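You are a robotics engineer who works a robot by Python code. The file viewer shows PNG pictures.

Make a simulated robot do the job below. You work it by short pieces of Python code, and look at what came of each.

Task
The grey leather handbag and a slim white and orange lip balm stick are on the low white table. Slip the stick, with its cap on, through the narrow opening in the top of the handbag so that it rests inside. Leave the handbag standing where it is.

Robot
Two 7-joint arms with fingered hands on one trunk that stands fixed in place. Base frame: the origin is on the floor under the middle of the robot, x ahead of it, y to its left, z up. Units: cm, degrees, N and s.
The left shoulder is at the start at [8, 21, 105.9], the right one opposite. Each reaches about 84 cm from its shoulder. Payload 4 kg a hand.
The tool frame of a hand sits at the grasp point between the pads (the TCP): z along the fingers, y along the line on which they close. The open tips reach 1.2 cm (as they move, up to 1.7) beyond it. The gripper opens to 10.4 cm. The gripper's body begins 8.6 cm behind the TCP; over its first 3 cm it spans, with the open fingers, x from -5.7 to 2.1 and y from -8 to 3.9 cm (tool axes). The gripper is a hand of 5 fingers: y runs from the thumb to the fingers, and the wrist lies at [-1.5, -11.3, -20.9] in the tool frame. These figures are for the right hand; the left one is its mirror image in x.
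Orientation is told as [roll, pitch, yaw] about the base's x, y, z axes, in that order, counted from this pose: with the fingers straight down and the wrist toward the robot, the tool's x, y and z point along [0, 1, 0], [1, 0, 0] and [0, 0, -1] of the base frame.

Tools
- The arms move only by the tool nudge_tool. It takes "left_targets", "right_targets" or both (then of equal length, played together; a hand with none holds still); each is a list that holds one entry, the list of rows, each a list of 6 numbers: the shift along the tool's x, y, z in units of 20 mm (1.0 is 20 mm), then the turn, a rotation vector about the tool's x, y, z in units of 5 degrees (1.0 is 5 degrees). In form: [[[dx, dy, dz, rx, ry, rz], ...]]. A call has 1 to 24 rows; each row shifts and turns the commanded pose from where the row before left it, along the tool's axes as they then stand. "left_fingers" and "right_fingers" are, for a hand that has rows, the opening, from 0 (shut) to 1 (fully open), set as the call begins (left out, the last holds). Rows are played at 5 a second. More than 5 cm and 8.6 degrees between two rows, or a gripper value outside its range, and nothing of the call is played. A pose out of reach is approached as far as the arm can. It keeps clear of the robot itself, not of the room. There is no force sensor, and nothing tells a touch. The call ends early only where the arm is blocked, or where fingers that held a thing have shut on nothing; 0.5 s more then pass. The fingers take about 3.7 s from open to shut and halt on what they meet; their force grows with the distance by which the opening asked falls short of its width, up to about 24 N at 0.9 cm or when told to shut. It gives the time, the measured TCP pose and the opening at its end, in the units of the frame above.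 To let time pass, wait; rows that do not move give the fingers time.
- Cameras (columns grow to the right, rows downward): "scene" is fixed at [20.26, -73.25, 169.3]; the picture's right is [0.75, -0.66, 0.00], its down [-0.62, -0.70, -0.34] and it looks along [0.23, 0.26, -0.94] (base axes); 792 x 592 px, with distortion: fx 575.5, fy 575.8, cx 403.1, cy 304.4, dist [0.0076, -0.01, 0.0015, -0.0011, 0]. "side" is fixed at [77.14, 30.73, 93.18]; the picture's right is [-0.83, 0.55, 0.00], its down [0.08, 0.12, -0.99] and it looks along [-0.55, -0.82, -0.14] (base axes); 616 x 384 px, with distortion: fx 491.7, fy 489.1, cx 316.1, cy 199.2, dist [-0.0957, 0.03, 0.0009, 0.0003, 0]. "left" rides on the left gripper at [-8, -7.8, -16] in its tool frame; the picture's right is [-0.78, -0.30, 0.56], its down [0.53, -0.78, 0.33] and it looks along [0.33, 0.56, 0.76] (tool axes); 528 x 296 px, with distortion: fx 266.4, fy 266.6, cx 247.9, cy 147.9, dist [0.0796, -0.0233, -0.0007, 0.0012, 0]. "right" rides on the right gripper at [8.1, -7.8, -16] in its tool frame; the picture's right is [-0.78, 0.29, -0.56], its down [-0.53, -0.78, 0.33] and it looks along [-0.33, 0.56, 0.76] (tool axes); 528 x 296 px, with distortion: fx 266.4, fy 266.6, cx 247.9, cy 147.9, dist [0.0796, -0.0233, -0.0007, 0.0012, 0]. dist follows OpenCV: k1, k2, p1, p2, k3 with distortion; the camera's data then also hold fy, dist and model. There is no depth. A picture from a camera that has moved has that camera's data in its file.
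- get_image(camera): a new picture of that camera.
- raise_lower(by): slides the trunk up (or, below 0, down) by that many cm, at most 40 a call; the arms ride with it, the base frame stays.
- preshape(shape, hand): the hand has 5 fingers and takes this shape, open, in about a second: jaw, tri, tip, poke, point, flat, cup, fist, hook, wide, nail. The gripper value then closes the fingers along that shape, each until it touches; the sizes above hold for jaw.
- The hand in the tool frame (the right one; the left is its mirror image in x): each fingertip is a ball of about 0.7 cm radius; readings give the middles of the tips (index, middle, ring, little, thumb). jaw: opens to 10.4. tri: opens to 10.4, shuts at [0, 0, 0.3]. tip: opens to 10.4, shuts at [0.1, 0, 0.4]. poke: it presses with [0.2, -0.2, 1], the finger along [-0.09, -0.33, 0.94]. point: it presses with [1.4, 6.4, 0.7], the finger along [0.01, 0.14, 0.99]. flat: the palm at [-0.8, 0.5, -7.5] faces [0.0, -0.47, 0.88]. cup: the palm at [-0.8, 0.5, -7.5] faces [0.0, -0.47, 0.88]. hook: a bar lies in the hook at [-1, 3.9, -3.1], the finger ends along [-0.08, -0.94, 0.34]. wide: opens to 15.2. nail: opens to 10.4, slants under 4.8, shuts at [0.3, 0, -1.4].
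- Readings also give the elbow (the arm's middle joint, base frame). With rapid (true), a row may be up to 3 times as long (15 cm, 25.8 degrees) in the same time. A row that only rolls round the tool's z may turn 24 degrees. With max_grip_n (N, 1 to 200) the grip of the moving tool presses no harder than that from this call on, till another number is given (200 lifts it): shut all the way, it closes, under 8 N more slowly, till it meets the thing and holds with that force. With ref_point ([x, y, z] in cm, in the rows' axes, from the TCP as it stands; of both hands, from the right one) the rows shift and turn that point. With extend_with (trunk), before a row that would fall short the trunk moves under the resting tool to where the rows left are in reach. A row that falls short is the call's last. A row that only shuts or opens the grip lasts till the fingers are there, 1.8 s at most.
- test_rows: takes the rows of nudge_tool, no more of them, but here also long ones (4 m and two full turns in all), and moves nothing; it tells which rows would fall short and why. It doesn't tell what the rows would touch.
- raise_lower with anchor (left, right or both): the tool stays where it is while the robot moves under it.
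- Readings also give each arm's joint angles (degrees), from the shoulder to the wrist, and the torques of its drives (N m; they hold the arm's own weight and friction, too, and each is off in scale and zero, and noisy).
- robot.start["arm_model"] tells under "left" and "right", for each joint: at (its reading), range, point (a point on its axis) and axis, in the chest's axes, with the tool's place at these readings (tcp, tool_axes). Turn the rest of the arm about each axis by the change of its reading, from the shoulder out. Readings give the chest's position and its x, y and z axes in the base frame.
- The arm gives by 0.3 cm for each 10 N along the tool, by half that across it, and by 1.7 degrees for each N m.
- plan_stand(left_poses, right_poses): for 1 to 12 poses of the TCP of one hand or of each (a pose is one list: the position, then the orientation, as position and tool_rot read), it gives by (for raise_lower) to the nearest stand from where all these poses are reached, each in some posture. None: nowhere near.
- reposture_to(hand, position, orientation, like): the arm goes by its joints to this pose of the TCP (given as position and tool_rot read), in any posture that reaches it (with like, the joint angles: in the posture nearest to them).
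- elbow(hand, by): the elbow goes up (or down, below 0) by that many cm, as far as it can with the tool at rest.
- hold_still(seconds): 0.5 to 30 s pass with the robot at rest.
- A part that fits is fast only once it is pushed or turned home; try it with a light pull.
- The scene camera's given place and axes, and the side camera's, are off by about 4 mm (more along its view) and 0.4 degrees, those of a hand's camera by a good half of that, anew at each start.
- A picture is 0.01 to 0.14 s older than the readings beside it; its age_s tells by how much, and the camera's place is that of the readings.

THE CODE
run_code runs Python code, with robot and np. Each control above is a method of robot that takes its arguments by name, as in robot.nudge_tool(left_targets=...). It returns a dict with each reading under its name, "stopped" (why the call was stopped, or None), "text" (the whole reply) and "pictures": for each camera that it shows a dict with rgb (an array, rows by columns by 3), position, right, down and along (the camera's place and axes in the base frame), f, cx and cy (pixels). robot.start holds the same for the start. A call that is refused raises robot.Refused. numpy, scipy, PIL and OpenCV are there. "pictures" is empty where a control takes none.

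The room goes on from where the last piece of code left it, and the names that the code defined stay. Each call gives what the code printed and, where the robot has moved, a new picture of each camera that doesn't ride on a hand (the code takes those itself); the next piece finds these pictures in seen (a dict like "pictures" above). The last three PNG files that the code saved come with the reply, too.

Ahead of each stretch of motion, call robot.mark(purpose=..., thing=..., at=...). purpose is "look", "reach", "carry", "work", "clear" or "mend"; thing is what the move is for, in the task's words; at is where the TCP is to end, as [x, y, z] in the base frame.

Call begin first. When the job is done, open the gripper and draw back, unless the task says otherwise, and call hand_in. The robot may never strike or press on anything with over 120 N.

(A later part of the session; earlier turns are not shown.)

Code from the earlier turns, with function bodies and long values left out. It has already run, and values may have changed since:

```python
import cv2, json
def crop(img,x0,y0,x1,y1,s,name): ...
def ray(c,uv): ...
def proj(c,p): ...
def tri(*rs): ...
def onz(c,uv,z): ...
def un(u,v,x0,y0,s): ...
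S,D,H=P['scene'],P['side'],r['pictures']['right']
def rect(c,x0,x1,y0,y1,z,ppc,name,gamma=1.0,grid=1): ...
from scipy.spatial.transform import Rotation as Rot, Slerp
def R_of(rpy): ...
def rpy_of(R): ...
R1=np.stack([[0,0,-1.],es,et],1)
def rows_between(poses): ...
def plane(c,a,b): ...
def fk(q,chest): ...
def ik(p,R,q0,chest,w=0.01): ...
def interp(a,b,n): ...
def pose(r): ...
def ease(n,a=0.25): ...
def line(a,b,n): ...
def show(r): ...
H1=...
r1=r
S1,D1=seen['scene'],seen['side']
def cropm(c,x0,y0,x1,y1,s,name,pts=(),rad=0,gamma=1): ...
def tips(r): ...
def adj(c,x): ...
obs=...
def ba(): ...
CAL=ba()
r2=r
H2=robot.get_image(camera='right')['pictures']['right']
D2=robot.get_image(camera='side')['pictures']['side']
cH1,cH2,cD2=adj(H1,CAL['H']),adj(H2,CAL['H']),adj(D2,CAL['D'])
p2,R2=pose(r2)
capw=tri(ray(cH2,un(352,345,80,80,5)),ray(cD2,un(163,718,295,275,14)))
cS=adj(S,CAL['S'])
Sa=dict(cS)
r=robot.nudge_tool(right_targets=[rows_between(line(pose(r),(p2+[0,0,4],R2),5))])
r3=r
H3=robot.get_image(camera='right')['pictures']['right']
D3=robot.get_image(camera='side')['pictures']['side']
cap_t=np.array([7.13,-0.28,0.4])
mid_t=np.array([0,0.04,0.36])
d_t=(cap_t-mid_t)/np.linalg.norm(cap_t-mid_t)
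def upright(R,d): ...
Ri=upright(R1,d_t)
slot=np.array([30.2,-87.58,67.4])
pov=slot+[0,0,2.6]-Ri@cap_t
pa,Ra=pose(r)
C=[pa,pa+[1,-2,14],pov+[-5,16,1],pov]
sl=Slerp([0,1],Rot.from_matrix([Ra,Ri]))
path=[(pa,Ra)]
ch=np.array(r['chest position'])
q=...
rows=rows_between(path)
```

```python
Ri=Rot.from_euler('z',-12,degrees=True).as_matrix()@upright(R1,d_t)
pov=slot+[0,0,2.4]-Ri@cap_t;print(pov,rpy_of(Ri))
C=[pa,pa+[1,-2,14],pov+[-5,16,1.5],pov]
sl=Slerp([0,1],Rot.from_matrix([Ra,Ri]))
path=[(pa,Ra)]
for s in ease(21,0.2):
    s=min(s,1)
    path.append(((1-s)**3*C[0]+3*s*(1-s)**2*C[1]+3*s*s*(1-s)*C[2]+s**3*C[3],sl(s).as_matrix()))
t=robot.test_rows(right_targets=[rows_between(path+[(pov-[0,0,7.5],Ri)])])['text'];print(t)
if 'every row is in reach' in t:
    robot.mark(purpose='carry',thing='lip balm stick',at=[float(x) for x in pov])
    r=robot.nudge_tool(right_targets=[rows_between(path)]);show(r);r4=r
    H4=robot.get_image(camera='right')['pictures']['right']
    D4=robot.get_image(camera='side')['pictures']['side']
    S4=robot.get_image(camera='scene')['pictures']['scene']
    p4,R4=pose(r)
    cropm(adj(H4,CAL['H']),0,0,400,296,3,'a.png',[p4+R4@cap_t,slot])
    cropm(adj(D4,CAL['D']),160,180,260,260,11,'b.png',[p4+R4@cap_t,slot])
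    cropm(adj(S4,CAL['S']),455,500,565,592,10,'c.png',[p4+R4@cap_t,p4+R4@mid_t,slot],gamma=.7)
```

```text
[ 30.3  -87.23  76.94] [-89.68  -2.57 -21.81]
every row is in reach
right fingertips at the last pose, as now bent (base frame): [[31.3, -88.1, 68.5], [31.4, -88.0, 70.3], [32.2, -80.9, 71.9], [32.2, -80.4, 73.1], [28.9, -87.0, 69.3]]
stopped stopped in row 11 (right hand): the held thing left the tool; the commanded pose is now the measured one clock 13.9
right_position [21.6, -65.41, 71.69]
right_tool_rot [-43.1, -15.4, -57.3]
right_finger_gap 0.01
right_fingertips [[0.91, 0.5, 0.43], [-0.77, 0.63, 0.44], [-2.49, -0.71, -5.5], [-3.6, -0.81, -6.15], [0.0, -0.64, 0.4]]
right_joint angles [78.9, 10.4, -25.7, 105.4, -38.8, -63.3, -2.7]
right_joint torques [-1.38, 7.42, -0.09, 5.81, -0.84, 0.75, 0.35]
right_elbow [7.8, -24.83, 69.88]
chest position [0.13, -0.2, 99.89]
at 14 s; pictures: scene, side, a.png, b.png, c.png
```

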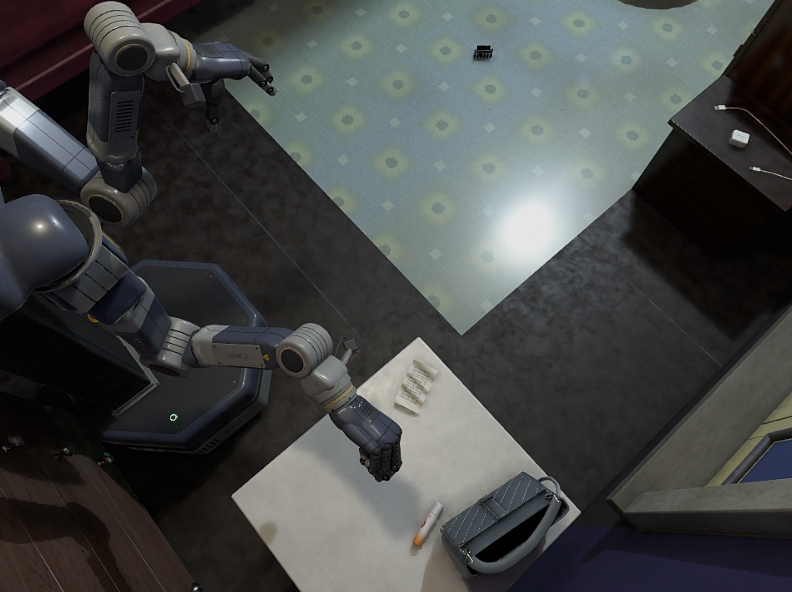

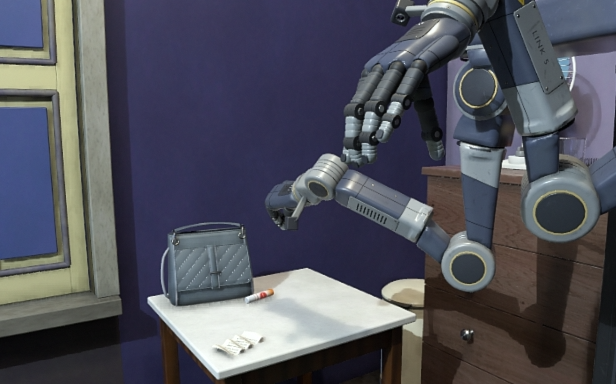

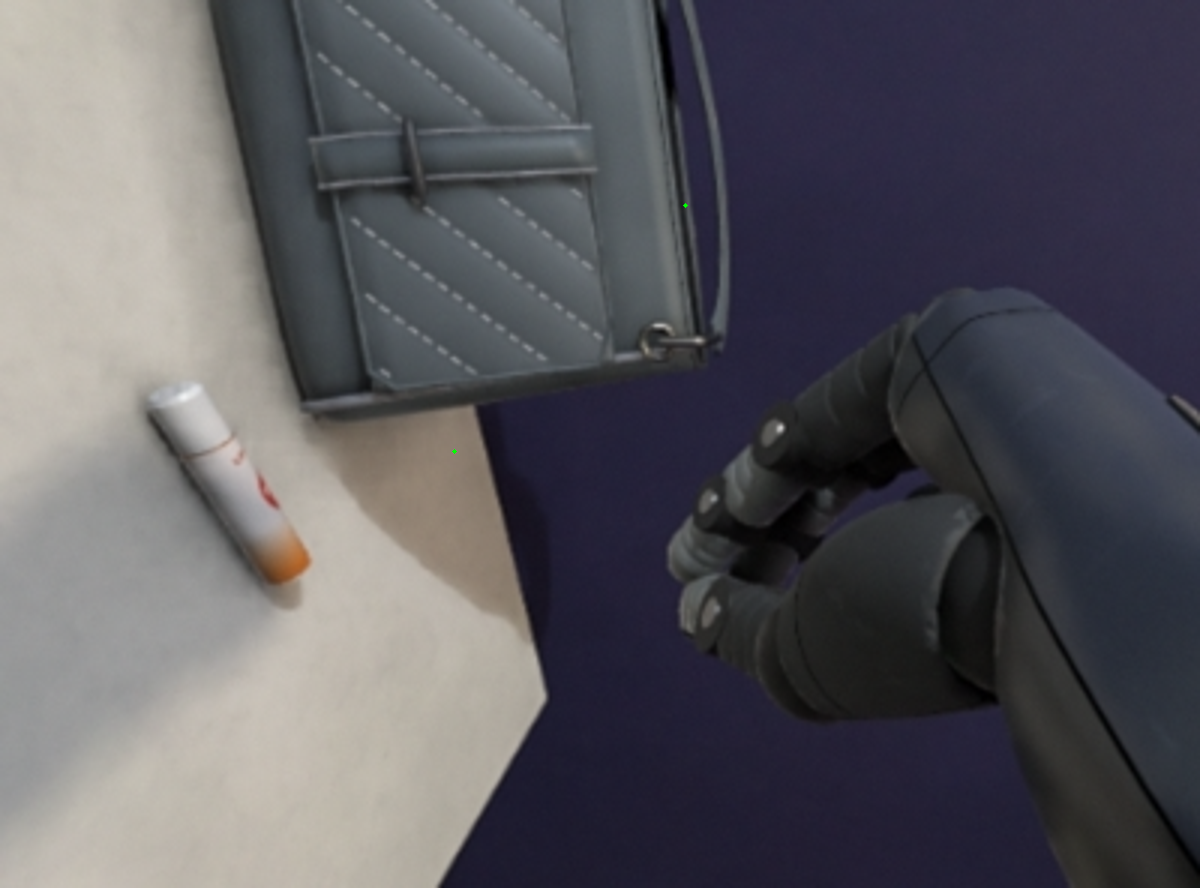

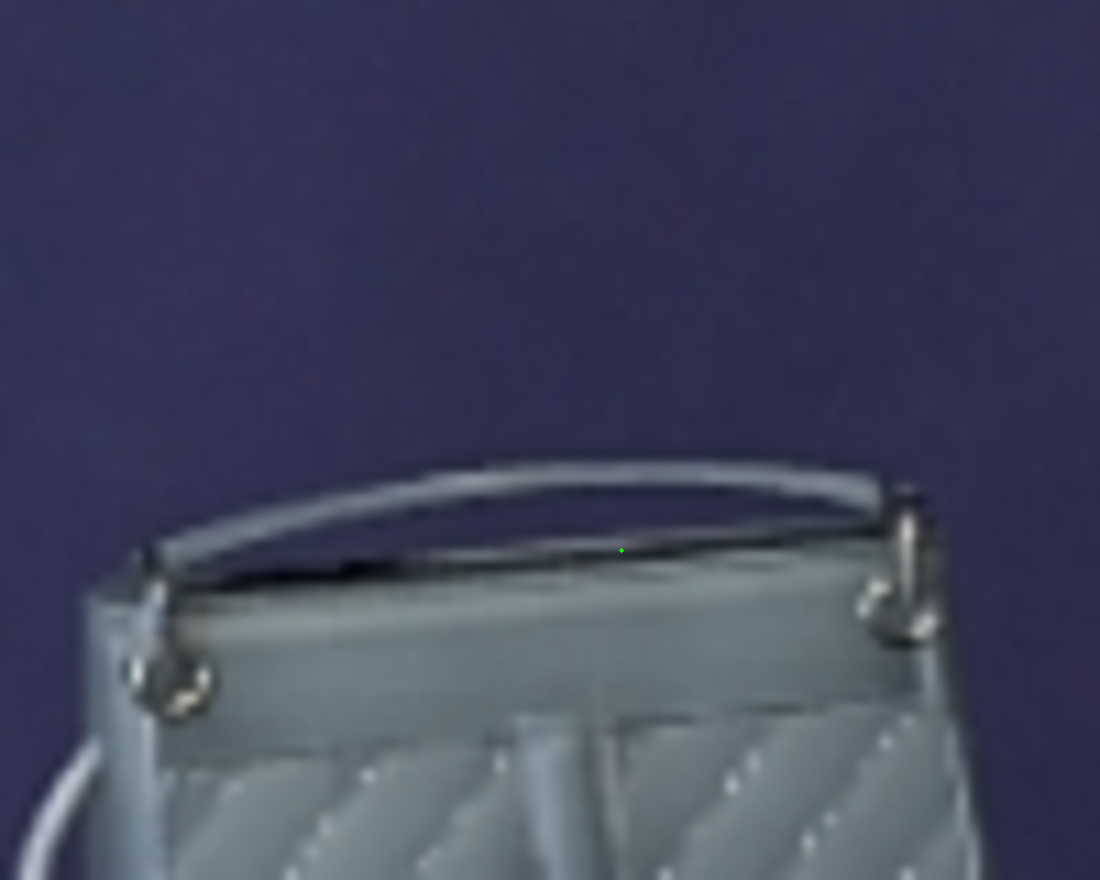

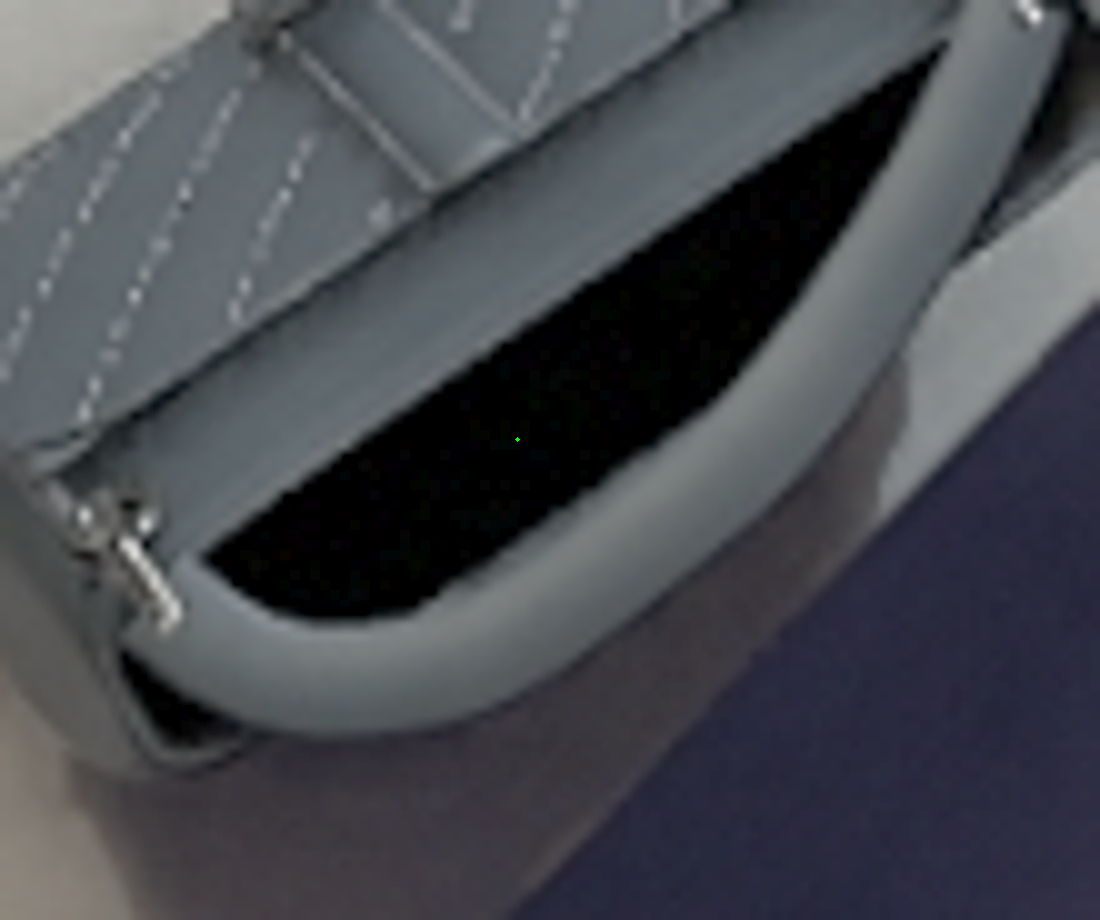

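```python
cH3,cD3=adj(H3,CAL['H']),adj(D3,CAL['D'])
T3=[tips(r3)[i] for i in (0,1,4)]
cropm(cH3,180,130,290,240,9,'a.png',T3,0.7,gamma=.8)
cropm(cD3,300,285,348,320,22,'b.png',T3,0.7,gamma=.8)
cH4=adj(H4,CAL['H'])
cropm(cH4,200,130,310,240,9,'c.png',[tips(r4)[i] for i in (0,1,4)],0.7,gamma=.7)
print(r4['text'])
print(r2['text'])
```

```text
clock: 13.9
left_position: [42.2, -7.32, 90.82]
left_tool_rot: [0.2, 0.1, 0.0]
left_finger_gap: 10.38
left_shape: jaw
left_fingertips: [[-0.65, 5.78, 0.28], [1.13, 5.89, 0.47], [2.78, 5.93, -0.01], [4.3, 5.71, -1.92], [-0.09, -5.89, 0.17]]
left_joint angles: [-66.0, 63.3, 21.0, 96.5, -53.9, -115.4, 9.2]
left_joint torques: [-1.55, 11.36, -1.3, 2.33, -0.27, 1.0, -0.1]
left_elbow: [17.99, -2.75, 84.52]
right_position: [21.6, -65.41, 71.69]
right_tool_rot: [-43.1, -15.4, -57.3]
right_finger_gap: 0.01
right_shape: tri
right_fingertips: [[0.91, 0.5, 0.43], [-0.77, 0.63, 0.44], [-2.49, -0.71, -5.5], [-3.6, -0.81, -6.15], [0.0, -0.64, 0.4]]
right_joint angles: [78.9, 10.4, -25.7, 105.4, -38.8, -63.3, -2.7]
right_joint torques: [-1.38, 7.42, -0.09, 5.81, -0.84, 0.75, 0.35]
right_elbow: [7.8, -24.83, 69.88]
right joints allow a turn about the tool's z of: [170.0, -230.0]
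trunk travel left (down, up): [-37.4, 46.6]
chest position: [0.13, -0.2, 99.89]
chest axes: [[1.0, 0.0, -0.0016], [0.0, 1.0, 0.0018], [0.0016, -0.0018, 1.0]]
stopped in row 11 (right hand): the held thing left the tool; the commanded pose is now the measured one
clock: 9.9
left_position: [42.2, -7.31, 90.82]
left_tool_rot: [0.2, 0.1, 0.0]
left_finger_gap: 10.38
left_shape: jaw
left_fingertips: [[-0.65, 5.78, 0.28], [1.13, 5.89, 0.47], [2.78, 5.93, -0.01], [4.3, 5.71, -1.92], [-0.09, -5.89, 0.17]]
left_joint angles: [-66.0, 63.3, 21.0, 96.4, -53.8, -115.4, 9.3]
left_joint torques: [-1.37, 11.55, -0.97, 2.43, -0.28, 1.08, -0.04]
left_elbow: [17.99, -2.75, 84.52]
right_position: [16.41, -55.01, 51.31]
right_tool_rot: [0.2, 0.1, -89.7]
right_finger_gap: 1.23
right_shape: tri
right_fingertips: [[0.95, 1.31, 0.33], [-0.8, 1.48, 0.38], [-2.5, -0.8, -6.0], [-3.63, -0.83, -6.59], [0.05, -1.29, 0.38]]
right_joint angles: [93.3, -9.0, -17.1, 98.2, -12.3, -53.6, 16.7]
right_joint torques: [-0.88, 3.13, -0.51, 6.64, -0.21, 0.73, 0.29]
right_elbow: [7.92, -14.25, 70.61]
right joints allow a turn about the tool's z of: [170.0, -210.0]
trunk travel left (down, up): [-37.4, 46.6]
chest position: [0.11, -0.16, 99.89]
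chest axes: [[1.0, 0.0, -0.0014], [0.0, 1.0, 0.0014], [0.0014, -0.0014, 1.0]]
at 14 s; pictures: a.png, b.png, c.png
```

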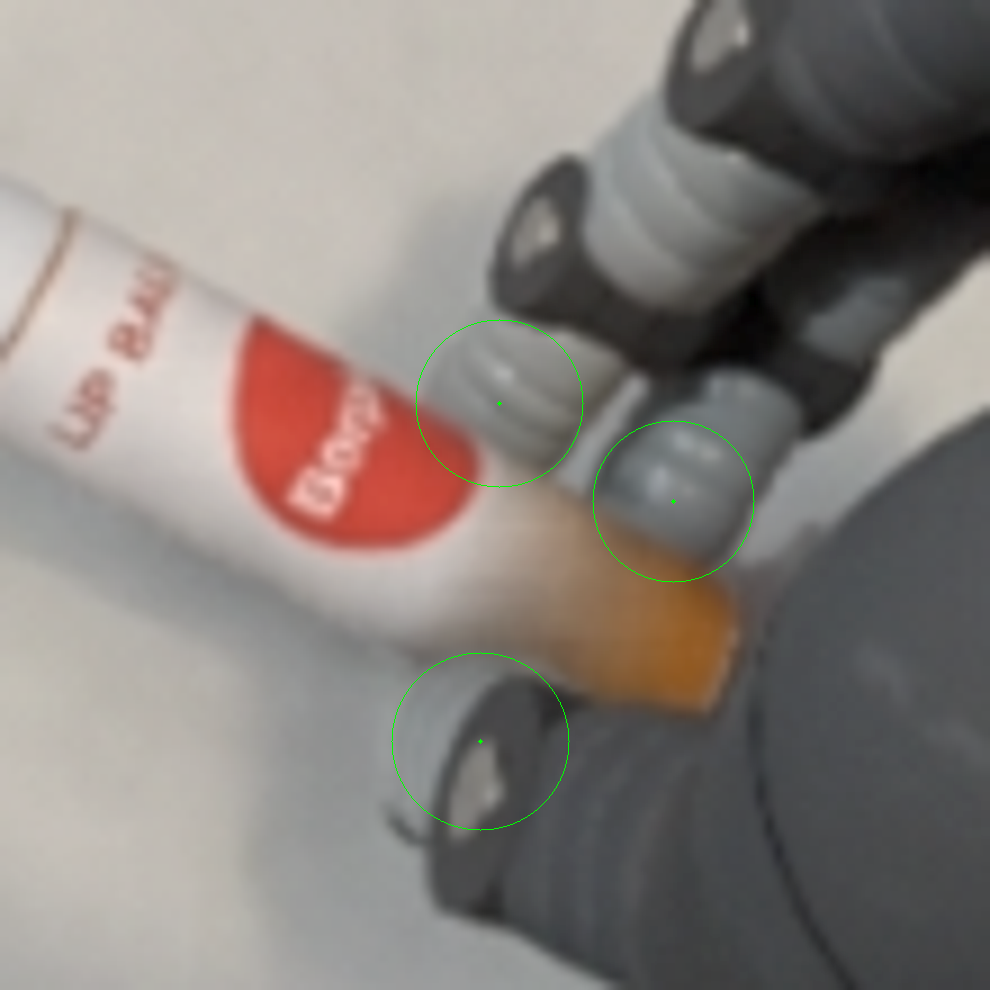

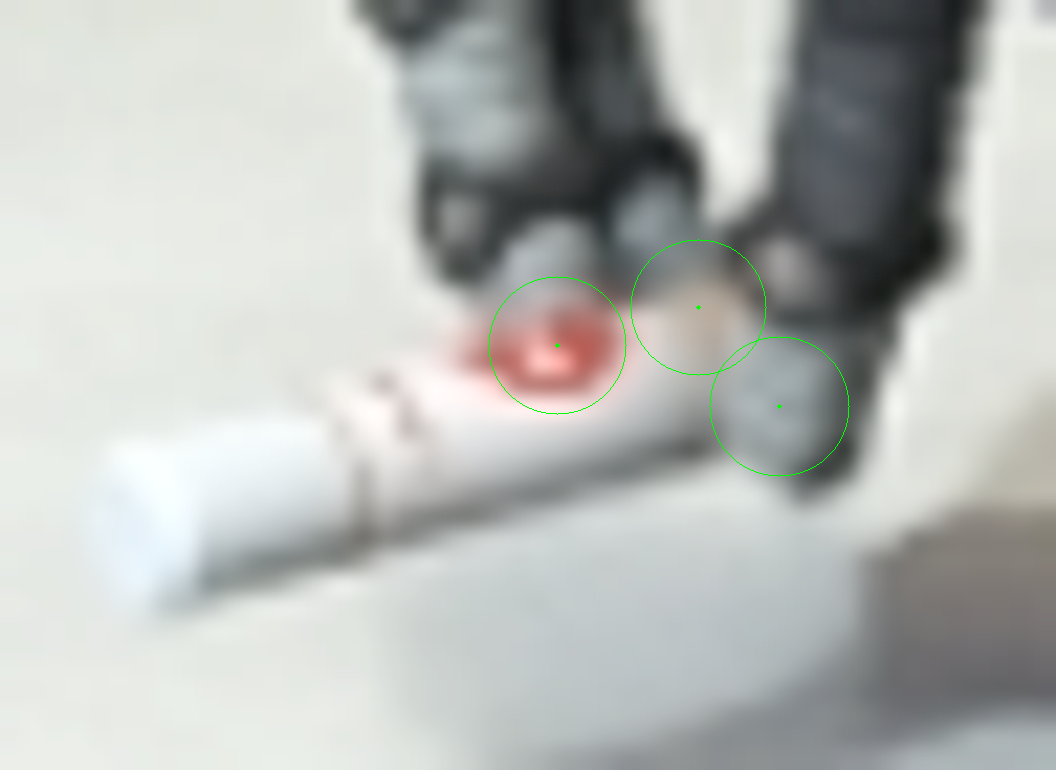

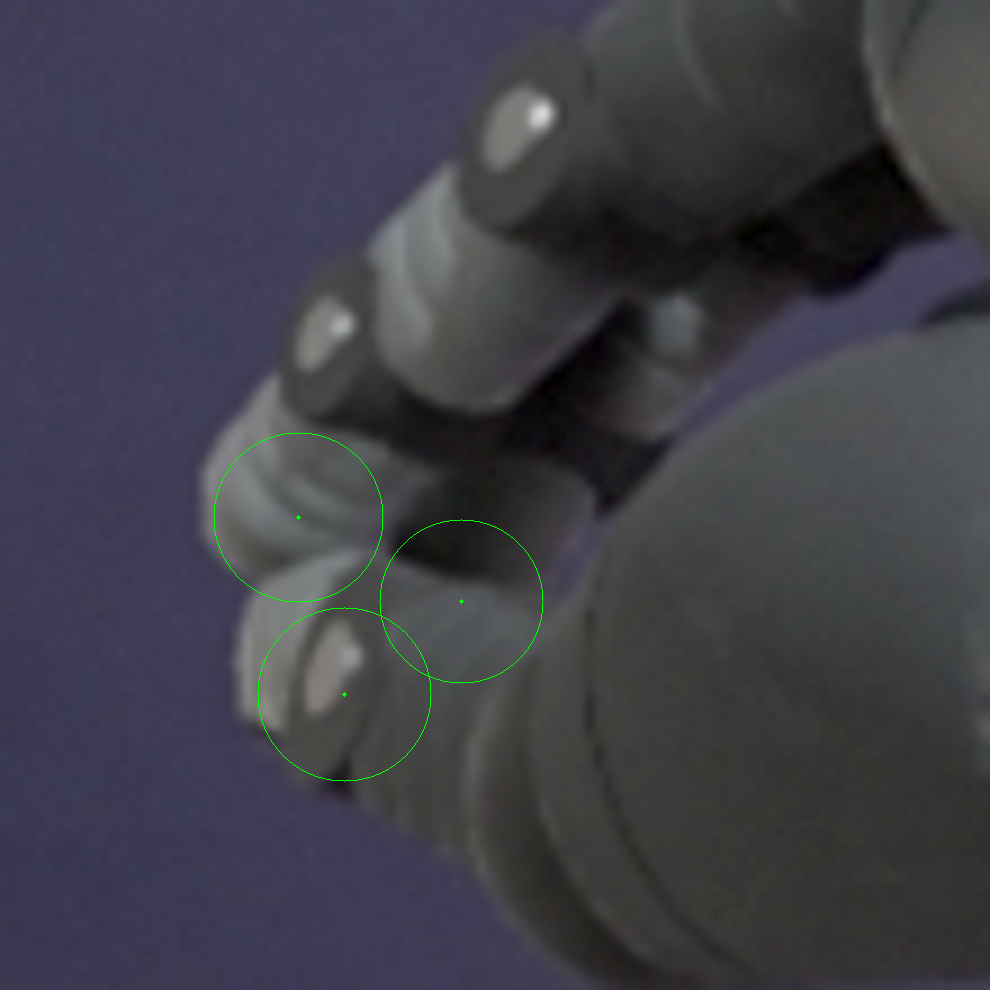

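```python
g=robot.get_image(camera='right');print(g.get('clock'),g['text'][:200])
H5=g['pictures']['right'];S5=robot.get_image(camera='scene')['pictures']['scene'];D5=robot.get_image(camera='side')['pictures']['side']
cH5,cS5,cD5=adj(H5,CAL['H']),adj(S5,CAL['S']),adj(D5,CAL['D'])
print('diff H',np.abs(H5['rgb'][110:210,30:120].astype(float)-H4['rgb'][110:210,30:120]).mean())
gr=lambda im:cv2.cvtColor(im,cv2.COLOR_RGB2GRAY).astype(np.float32)
print('bag shift',cv2.phaseCorrelate(gr(S['rgb'])[465:585,448:575],gr(S5['rgb'])[465:585,448:575]))
rect(cS5,10,34,-86,-68,50.95,45,'a.png',1)
rect(cH5,10,34,-86,-68,50.95,45,'b.png',1)
cropm(cH5,30,0,260,210,5,'c.png')
```

```text
None taken
diff H 23.86748148148148
bag shift ((0.06581323489364621, -0.015417065639333316), 0.993271958703796)
at 14 s; pictures: a.png, b.png, c.png
```

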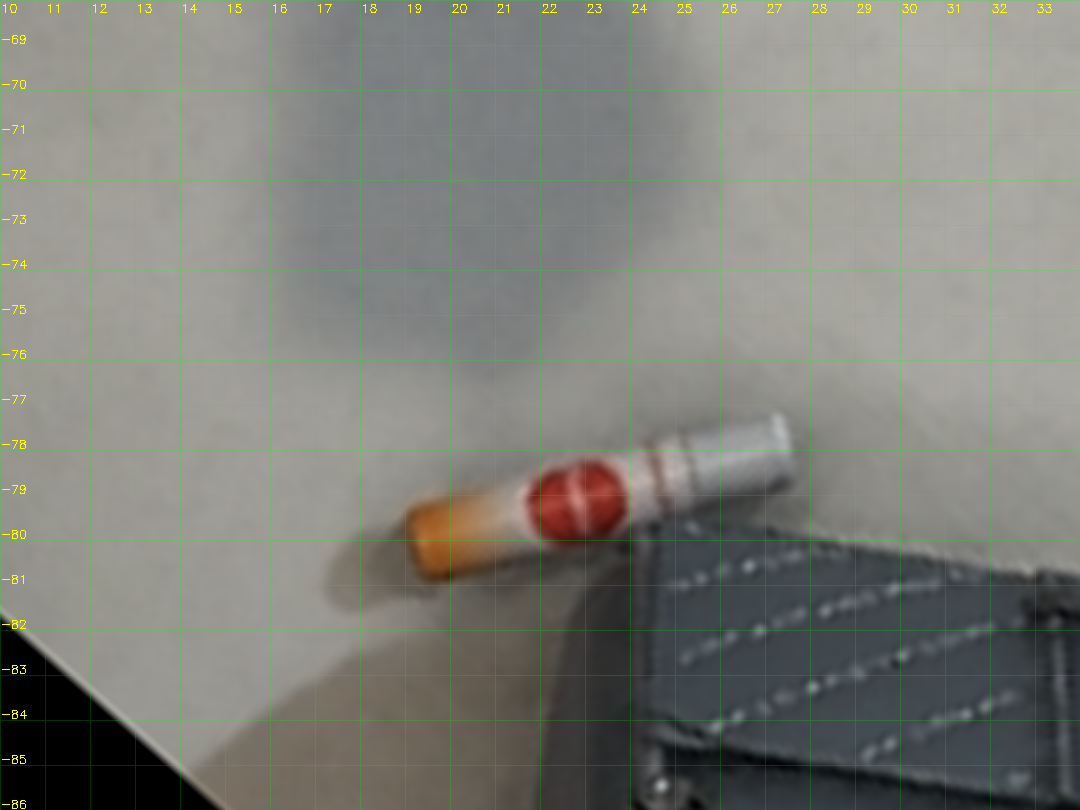

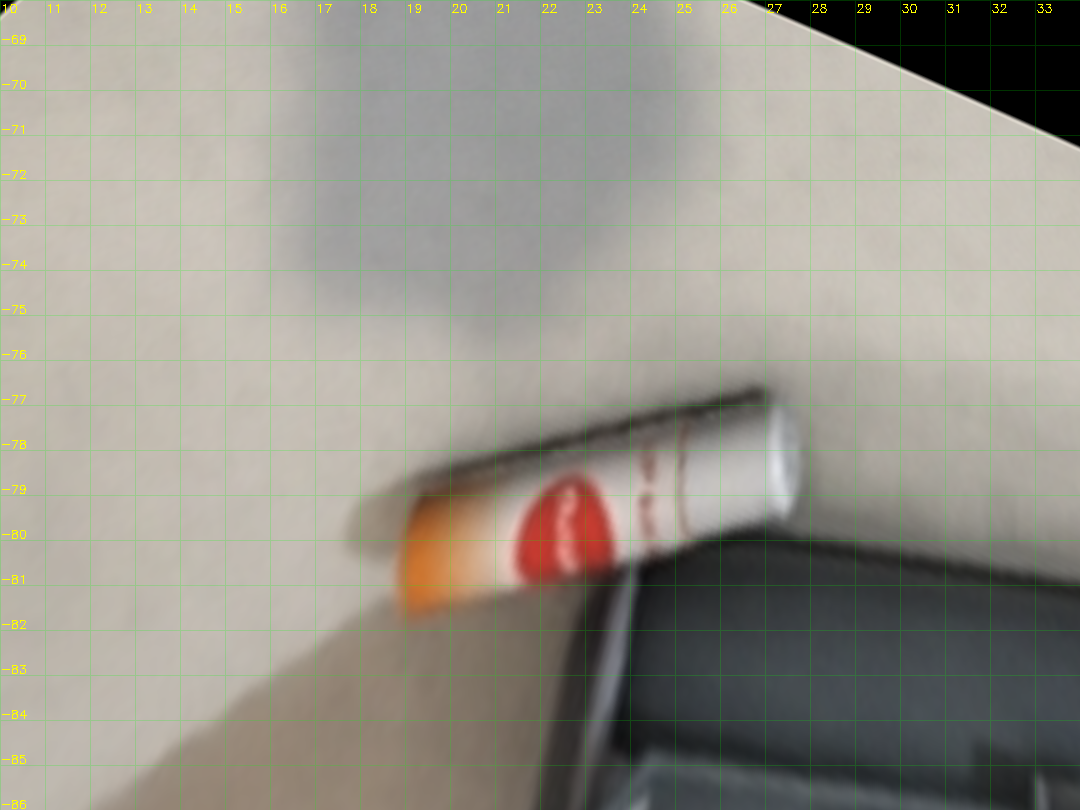

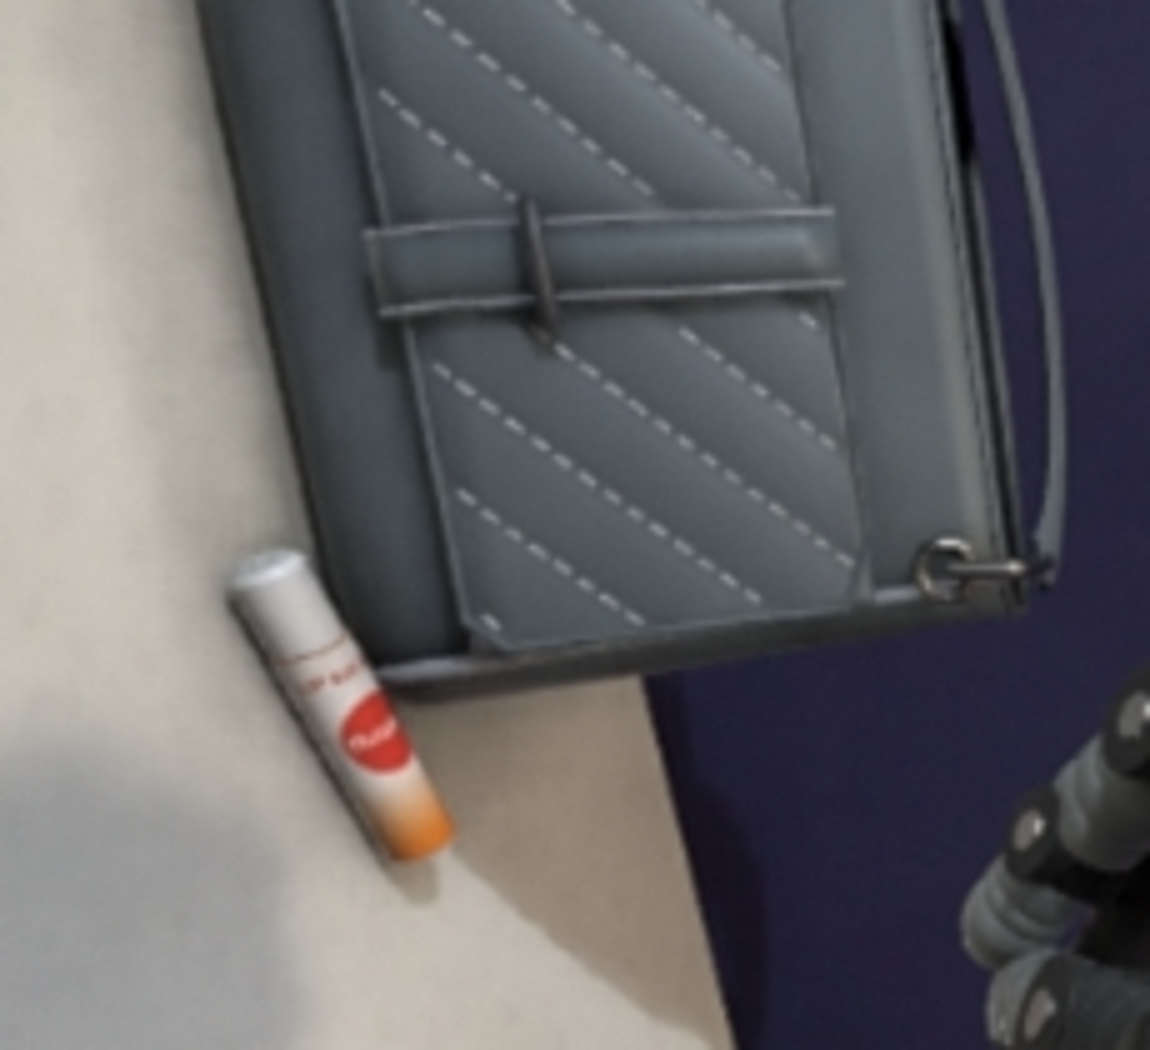

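```python
import time
time.sleep(0.6)
H6=robot.get_image(camera='right')['pictures']['right'];S6=robot.get_image(camera='scene')['pictures']['scene'];D6=robot.get_image(camera='side')['pictures']['side']
cH6,cS6,cD6=adj(H6,CAL['H']),adj(S6,CAL['S']),adj(D6,CAL['D'])
print('diff H',np.abs(H5['rgb'][100:190,60:130].astype(float)-H6['rgb'][100:190,60:130]).mean())
rect(cS6,12,32,-92,-73,50.95,50,'a.png',.7)
cropm(cD6,220,215,290,315,10,'b.png',gamma=.8)
cropm(cH6,60,90,250,190,6,'c.png',gamma=.7)
```

```text
diff H 1.3175132275132275
at 14 s; pictures: a.png, b.png, c.png
```

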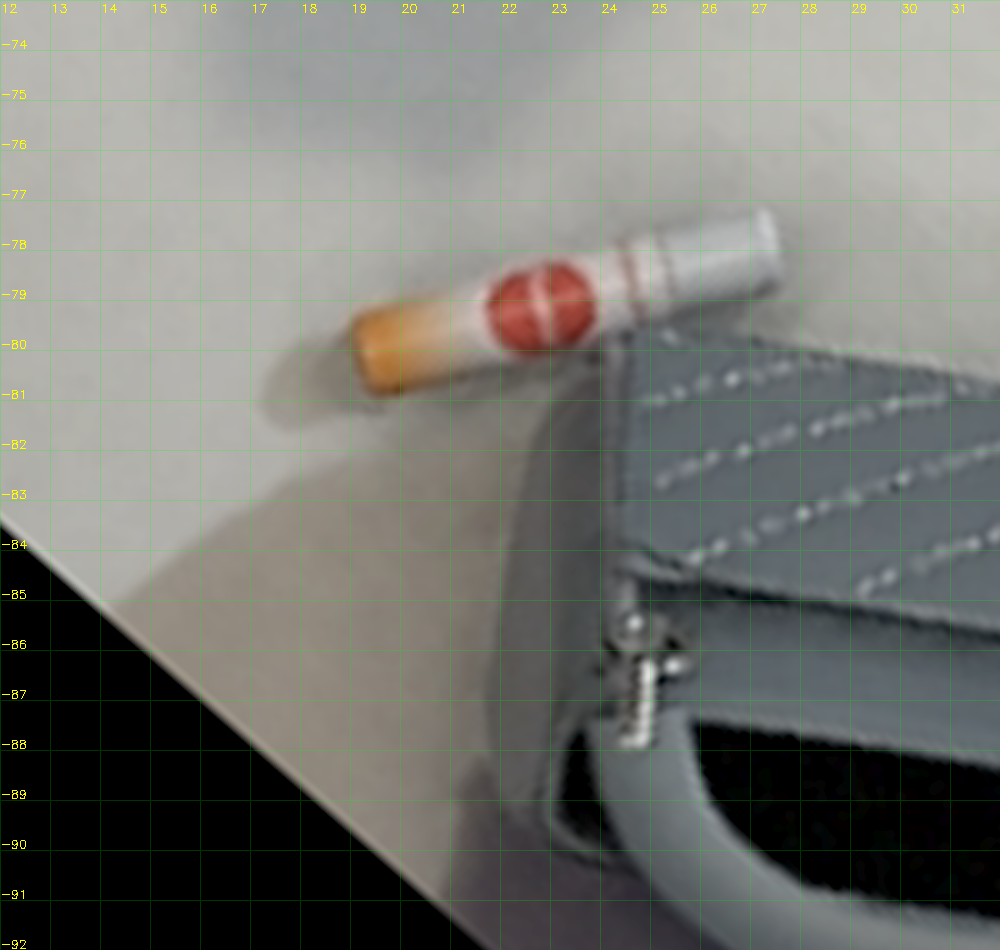

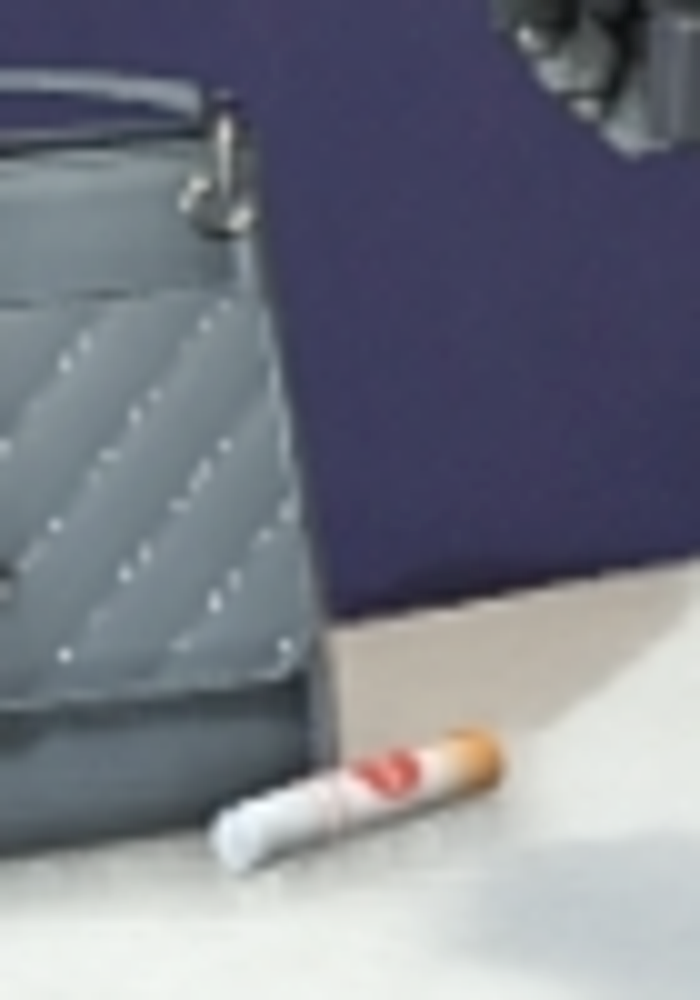

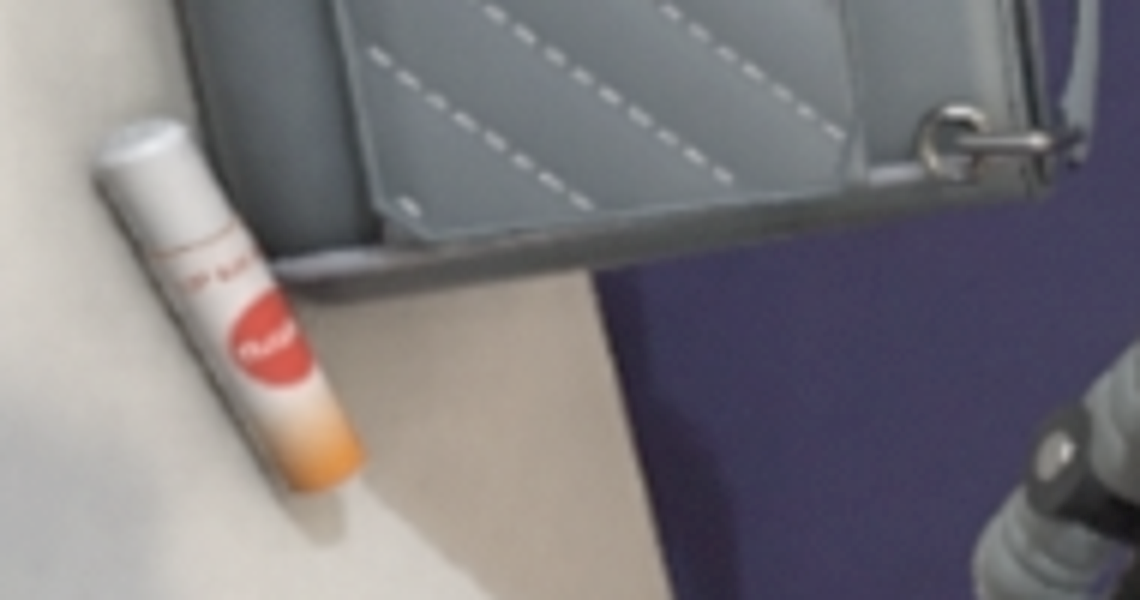

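```python
cD1=adj(D1,CAL['D']);p1,R1_=pose(r1)
for n,a,b in [('DIP',un(817,55,110,130,6),un(300,288,295,265,14)),('PIP',un(530,240,0,0,2),un(283,128,295,265,14)),('thumbIP',un(686,680,110,130,6),un(632,358,295,265,14))]:
    p,e=tri(ray(cH1,a),ray(cD1,b));print(n,R1_.T@(p-p1),np.round(e,2))
obs+=[('buckle','H',H5,un(532,270,30,0,5),1.5),('strap top','H',H5,un(838,248,30,0,5),1.5),('ring -x','H',H5,un(945,570,30,0,5),1.5),
('cap2','H',H6,un(140,142,60,90,6),.8),('cap2','D',D6,un(236,840,220,215,10),.6),('cap2','S',S6,tuple(proj(cS6,[27.45,-78.0,50.95])[0]),.6),
('or2','H',H6,un(325,470,60,90,6),1),('or2','D',D6,un(482,757,220,215,10),.7),('or2','S',S6,tuple(proj(cS6,[19.25,-80.12,50.95])[0]),.6)]
CAL=ba()
def reg(A,B_,x0,y0,x1,y1):
    f=lambda im:(im[...,0].astype(np.float32)-im[...,1])
    W=np.eye(2,3,dtype=np.float32)
    _,W=cv2.findTransformECC(f(A)[y0:y1,x0:x1].copy(),f(B_)[y0:y1,x0:x1].copy(),W,cv2.MOTION_TRANSLATION)
    return W[:,2]
print('label shift H2->H3',reg(H2['rgb'],H3['rgb'],200,158,238,196),'cap line',reg(H2['rgb'],H3['rgb'],168,148,202,184))
```

```text
DIP [ 1.82  3.6  -1.11] [0.02 0.02]
PIP [ 2.13  3.71 -3.83] [0.02 0.02]
thumbIP [ 0.93 -4.07 -1.92] [0.09 0.09]
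cost 8.538657251425787 47
[[-0.   -0.08 -0.15  0.13 -0.08 -0.24]
 [-0.31 -0.23  0.14 -0.05 -0.03  0.2 ]
 [ 0.14  0.06 -0.18 -0.08 -0.09 -0.  ]]
buckle [ 33.37 -81.08  57.92] [0.14 0.25 0.2 ]
cap [ 23.62 -54.85  50.98] [0.08 0.1  0.15]
cap2 [ 27.44 -78.02  51.  ] [0.11 0.2  0.16]
corner bag [ 46.89 -95.65  49.61] [0.16 0.26 0.14]
corner near [ 46.78 -48.18  49.59] [0.12 0.15 0.14]
corner robot [ -2.71 -48.12  49.6 ] [0.17 0.16 0.14]
far [ -2.97 -96.3   49.6 ] [0.31 0.48 0.15]
flap +x [ 42.73 -82.37  54.52] [0.18 0.26 0.29]
flap -x [ 24.55 -79.51  54.54] [0.18 0.24 0.3 ]
handle end +x [ 41.17 -88.07  68.52] [0.18 0.26 0.28]
handle end -x [ 24.05 -85.34  68.42] [0.17 0.24 0.29]
or [ 15.1  -54.89  50.97] [0.1  0.11 0.15]
or2 [ 19.3  -80.14  50.98] [0.13 0.2  0.17]
ring +x [ 41.16 -87.2   65.65] [0.18 0.26 0.28]
ring -x [ 24.57 -84.25  65.84] [0.15 0.24 0.19]
strap top [ 33.04 -84.46  64.41] [0.14 0.24 0.18]
label shift H2->H3 [ 0.24 -0.06] cap line [ 0.3  -0.45]
at 14 s; pictures: none, as the robot has not moved
```

```python
cropm(D6,330,110,400,175,14,'a.png',gamma=.7)
cropm(D6,410,110,460,170,14,'b.png',gamma=.6)
cropm(D,222,60,315,112,12,'c.png',gamma=.7)
```

```text
at 14 s; pictures: a.png, b.png, c.png
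```

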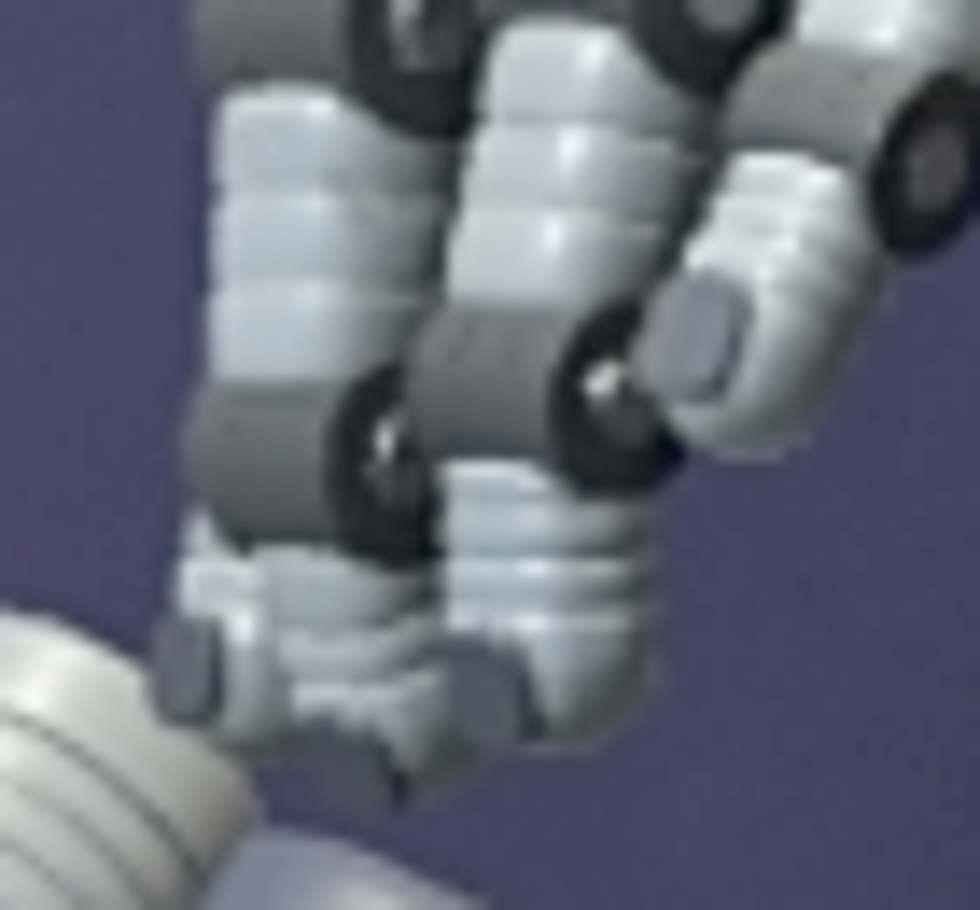

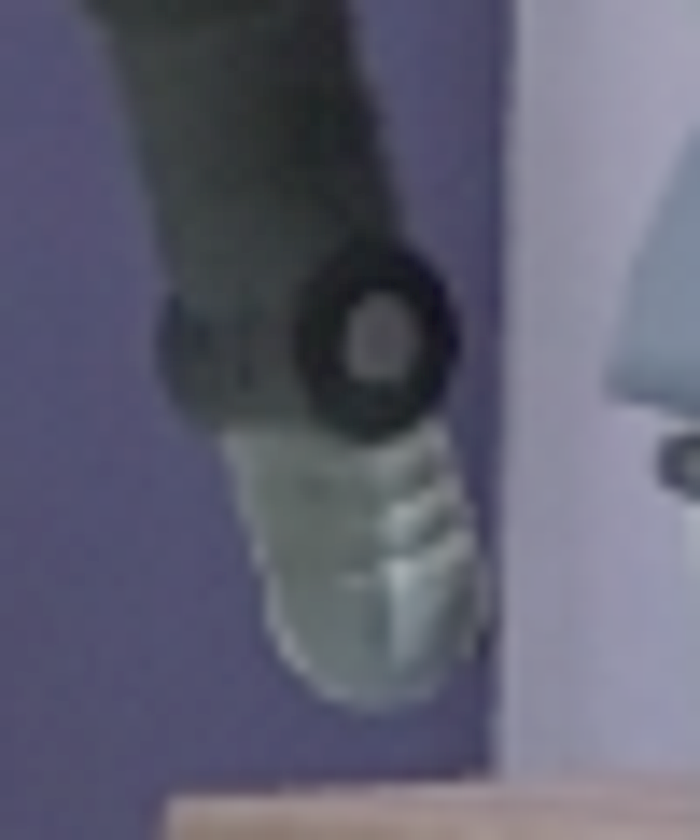

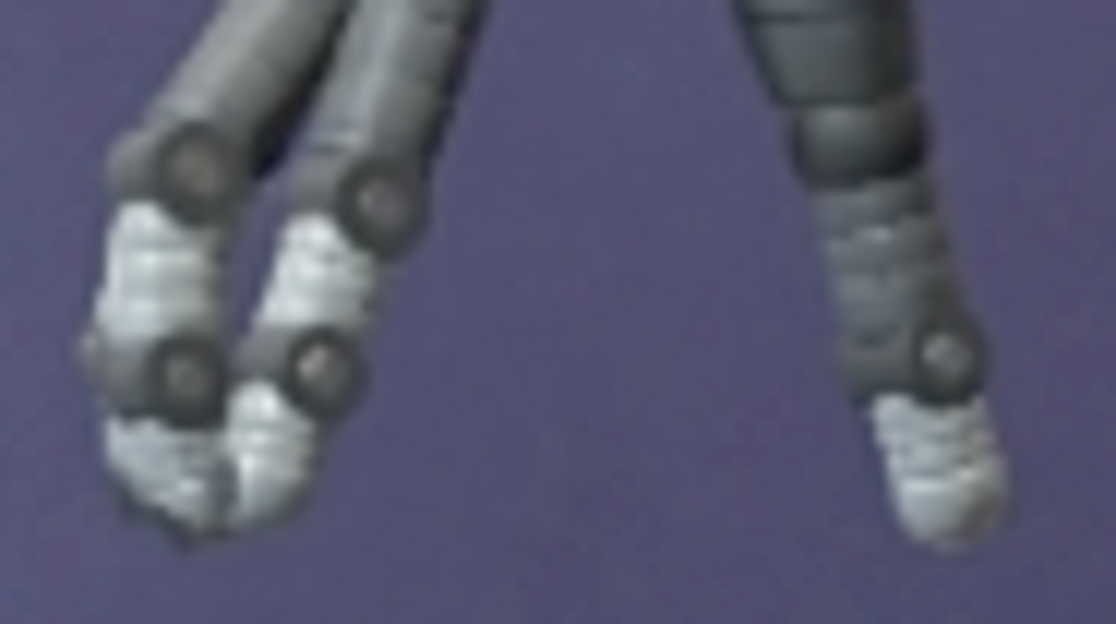

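```python
def leanR(psi,th):
    psi,th=np.radians([psi,th]);e=np.array([np.cos(psi),np.sin(psi),0]);up=np.array([0,0,1.])
    return np.stack([np.cos(th)*e+np.sin(th)*up,[np.sin(psi),-np.cos(psi),0],np.sin(th)*e-np.cos(th)*up],1)
TH=28
Rg=leanR(8.6,TH);pin=np.array([0.08,0,0.37])
pg=np.array([20.98,-79.34,50.88])-Rg@pin
pre=pg-3.2*Rg[:,2]
print(pg,pre,rpy_of(Rg))
d_t=np.array([np.cos(np.radians(TH)),0,np.sin(np.radians(TH))]);cap_t=pin+6.7*d_t
for yaw in (0,-20,-35,-50):
    Ri=Rot.from_euler('z',yaw,degrees=True).as_matrix()@upright(R1,d_t)
    pov=slot+[0,0,2.4]-Ri@cap_t
    way=[pose(r),(pre,Rg),(pg,Rg),(pg+[-1,2,3],Rg),(pov,Ri),(pov-[0,0,7],Ri)]
    q=np.array(r['right_joint angles']);ch=np.array(r['chest position'])
    print('yaw',yaw,'turn',np.degrees(Rot.from_matrix(Rg.T@Ri).magnitude()))
    for a,b in zip(way[:-1],way[1:]):
        for p,R in interp(a,b,6): q,e=ik(p,R,q,ch)
        print(q.round(),round(e,2),'elbow',fk(q,ch)[2][3].round(1),'wrist',fk(q,ch)[2][5].round(1))
    print(robot.test_rows(right_targets=[rows_between(way)])['text'].split('\n')[0])
```

```text
[ 20.74 -79.38  51.17] [ 19.25 -79.6   53.99] [ 28.    0.  -81.4]
yaw 0 turn 110.00947170480163
[ 92.  44.  -0.  32.  40. -47. -21.] 0.03 elbow [  7.4 -40.4  77. ] wrist [  6.5 -70.   71.8]
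[ 90.  45.   1.  24.  43. -41. -26.] 0.0 elbow [  8.1 -41.   77.5] wrist [  8.  -69.8  68.9]
[ 91.  38.  -1.  42.  38. -50. -17.] 0.0 elbow [  7.6 -37.9  75.1] wrist [  7.  -67.8  71.9]
[ 89.  50. -32.  58.  28. -35. -75.] 0.01 elbow [  7.4 -43.   79.5] wrist [ 22.1 -67.8  87.9]
[ 88.  47. -34.  51.  31. -24. -80.] 0.0 elbow [  7.6 -41.7  78.2] wrist [ 22.1 -67.8  80.9]
every row is in reach
yaw -20 turn 100.91929452895175
[ 92.  44.  -0.  32.  40. -47. -21.] 0.03 elbow [  7.4 -40.4  77. ] wrist [  6.5 -70.   71.8]
[ 90.  45.   1.  24.  43. -41. -26.] 0.0 elbow [  8.1 -41.   77.5] wrist [  8.  -69.8  68.9]
[ 91.  38.  -1.  42.  38. -50. -17.] 0.0 elbow [  7.6 -37.9  75.1] wrist [  7.  -67.8  71.9]
[ 79.  52. -31.  54. -13. -42. -32.] 0.0 elbow [ 11.3 -43.4  80.2] wrist [ 29.3 -66.3  87.9]
[ 77.  48. -31.  46. -22. -32. -23.] 0.0 elbow [ 11.7 -42.   78.8] wrist [ 29.3 -66.3  80.9]
every row is in reach
yaw -35 turn 95.65805487649455
[ 92.  44.  -0.  32.  40. -47. -21.] 0.03 elbow [  7.4 -40.4  77. ] wrist [  6.5 -70.   71.8]
[ 90.  45.   1.  24.  43. -41. -26.] 0.0 elbow [  8.1 -41.   77.5] wrist [  8.  -69.8  68.9]
[ 91.  38.  -1.  42.  38. -50. -17.] 0.0 elbow [  7.6 -37.9  75.1] wrist [  7.  -67.8  71.9]
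[ 71.  59. -34.  43. -28. -52.  -9.] 0.0 elbow [ 14.8 -44.9  83.1] wrist [ 34.9 -66.8  87.9]
[ 70.  56. -36.  33. -35. -45.   3.] 0.0 elbow [ 15.2 -44.   82.1] wrist [ 34.9 -66.8  80.9]
every row is in reach
yaw -50 turn 92.0121690806734
[ 92.  44.  -0.  32.  40. -47. -21.] 0.03 elbow [  7.4 -40.4  77. ] wrist [  6.5 -70.   71.8]
[ 90.  45.   1.  24.  43. -41. -26.] 0.0 elbow [  8.1 -41.   77.5] wrist [  8.  -69.8  68.9]
[ 91.  38.  -1.  42.  38. -50. -17.] 0.0 elbow [  7.6 -37.9  75.1] wrist [  7.  -67.8  71.9]
[ 61.  71. -37.  17. -33. -59.  10.] 0.02 elbow [ 20.3 -46.   88.8] wrist [ 40.1 -68.7  87.9]
[ 57.  71. -40.   2. -36. -50.  23.] 0.56 elbow [ 22.1 -45.   88.7] wrist [ 39.6 -68.2  81.1]
right hand would fall short: row 5 (row 5: joint 4 at its end (1 is at the shoulder); short by 1.2 cm and 0.0 degrees; the last pose is in reach with the trunk moved by -5.0 cm; with extend_with the robot looks for a place from which the rows are in reach)
at 14 s; pictures: scene, side
```

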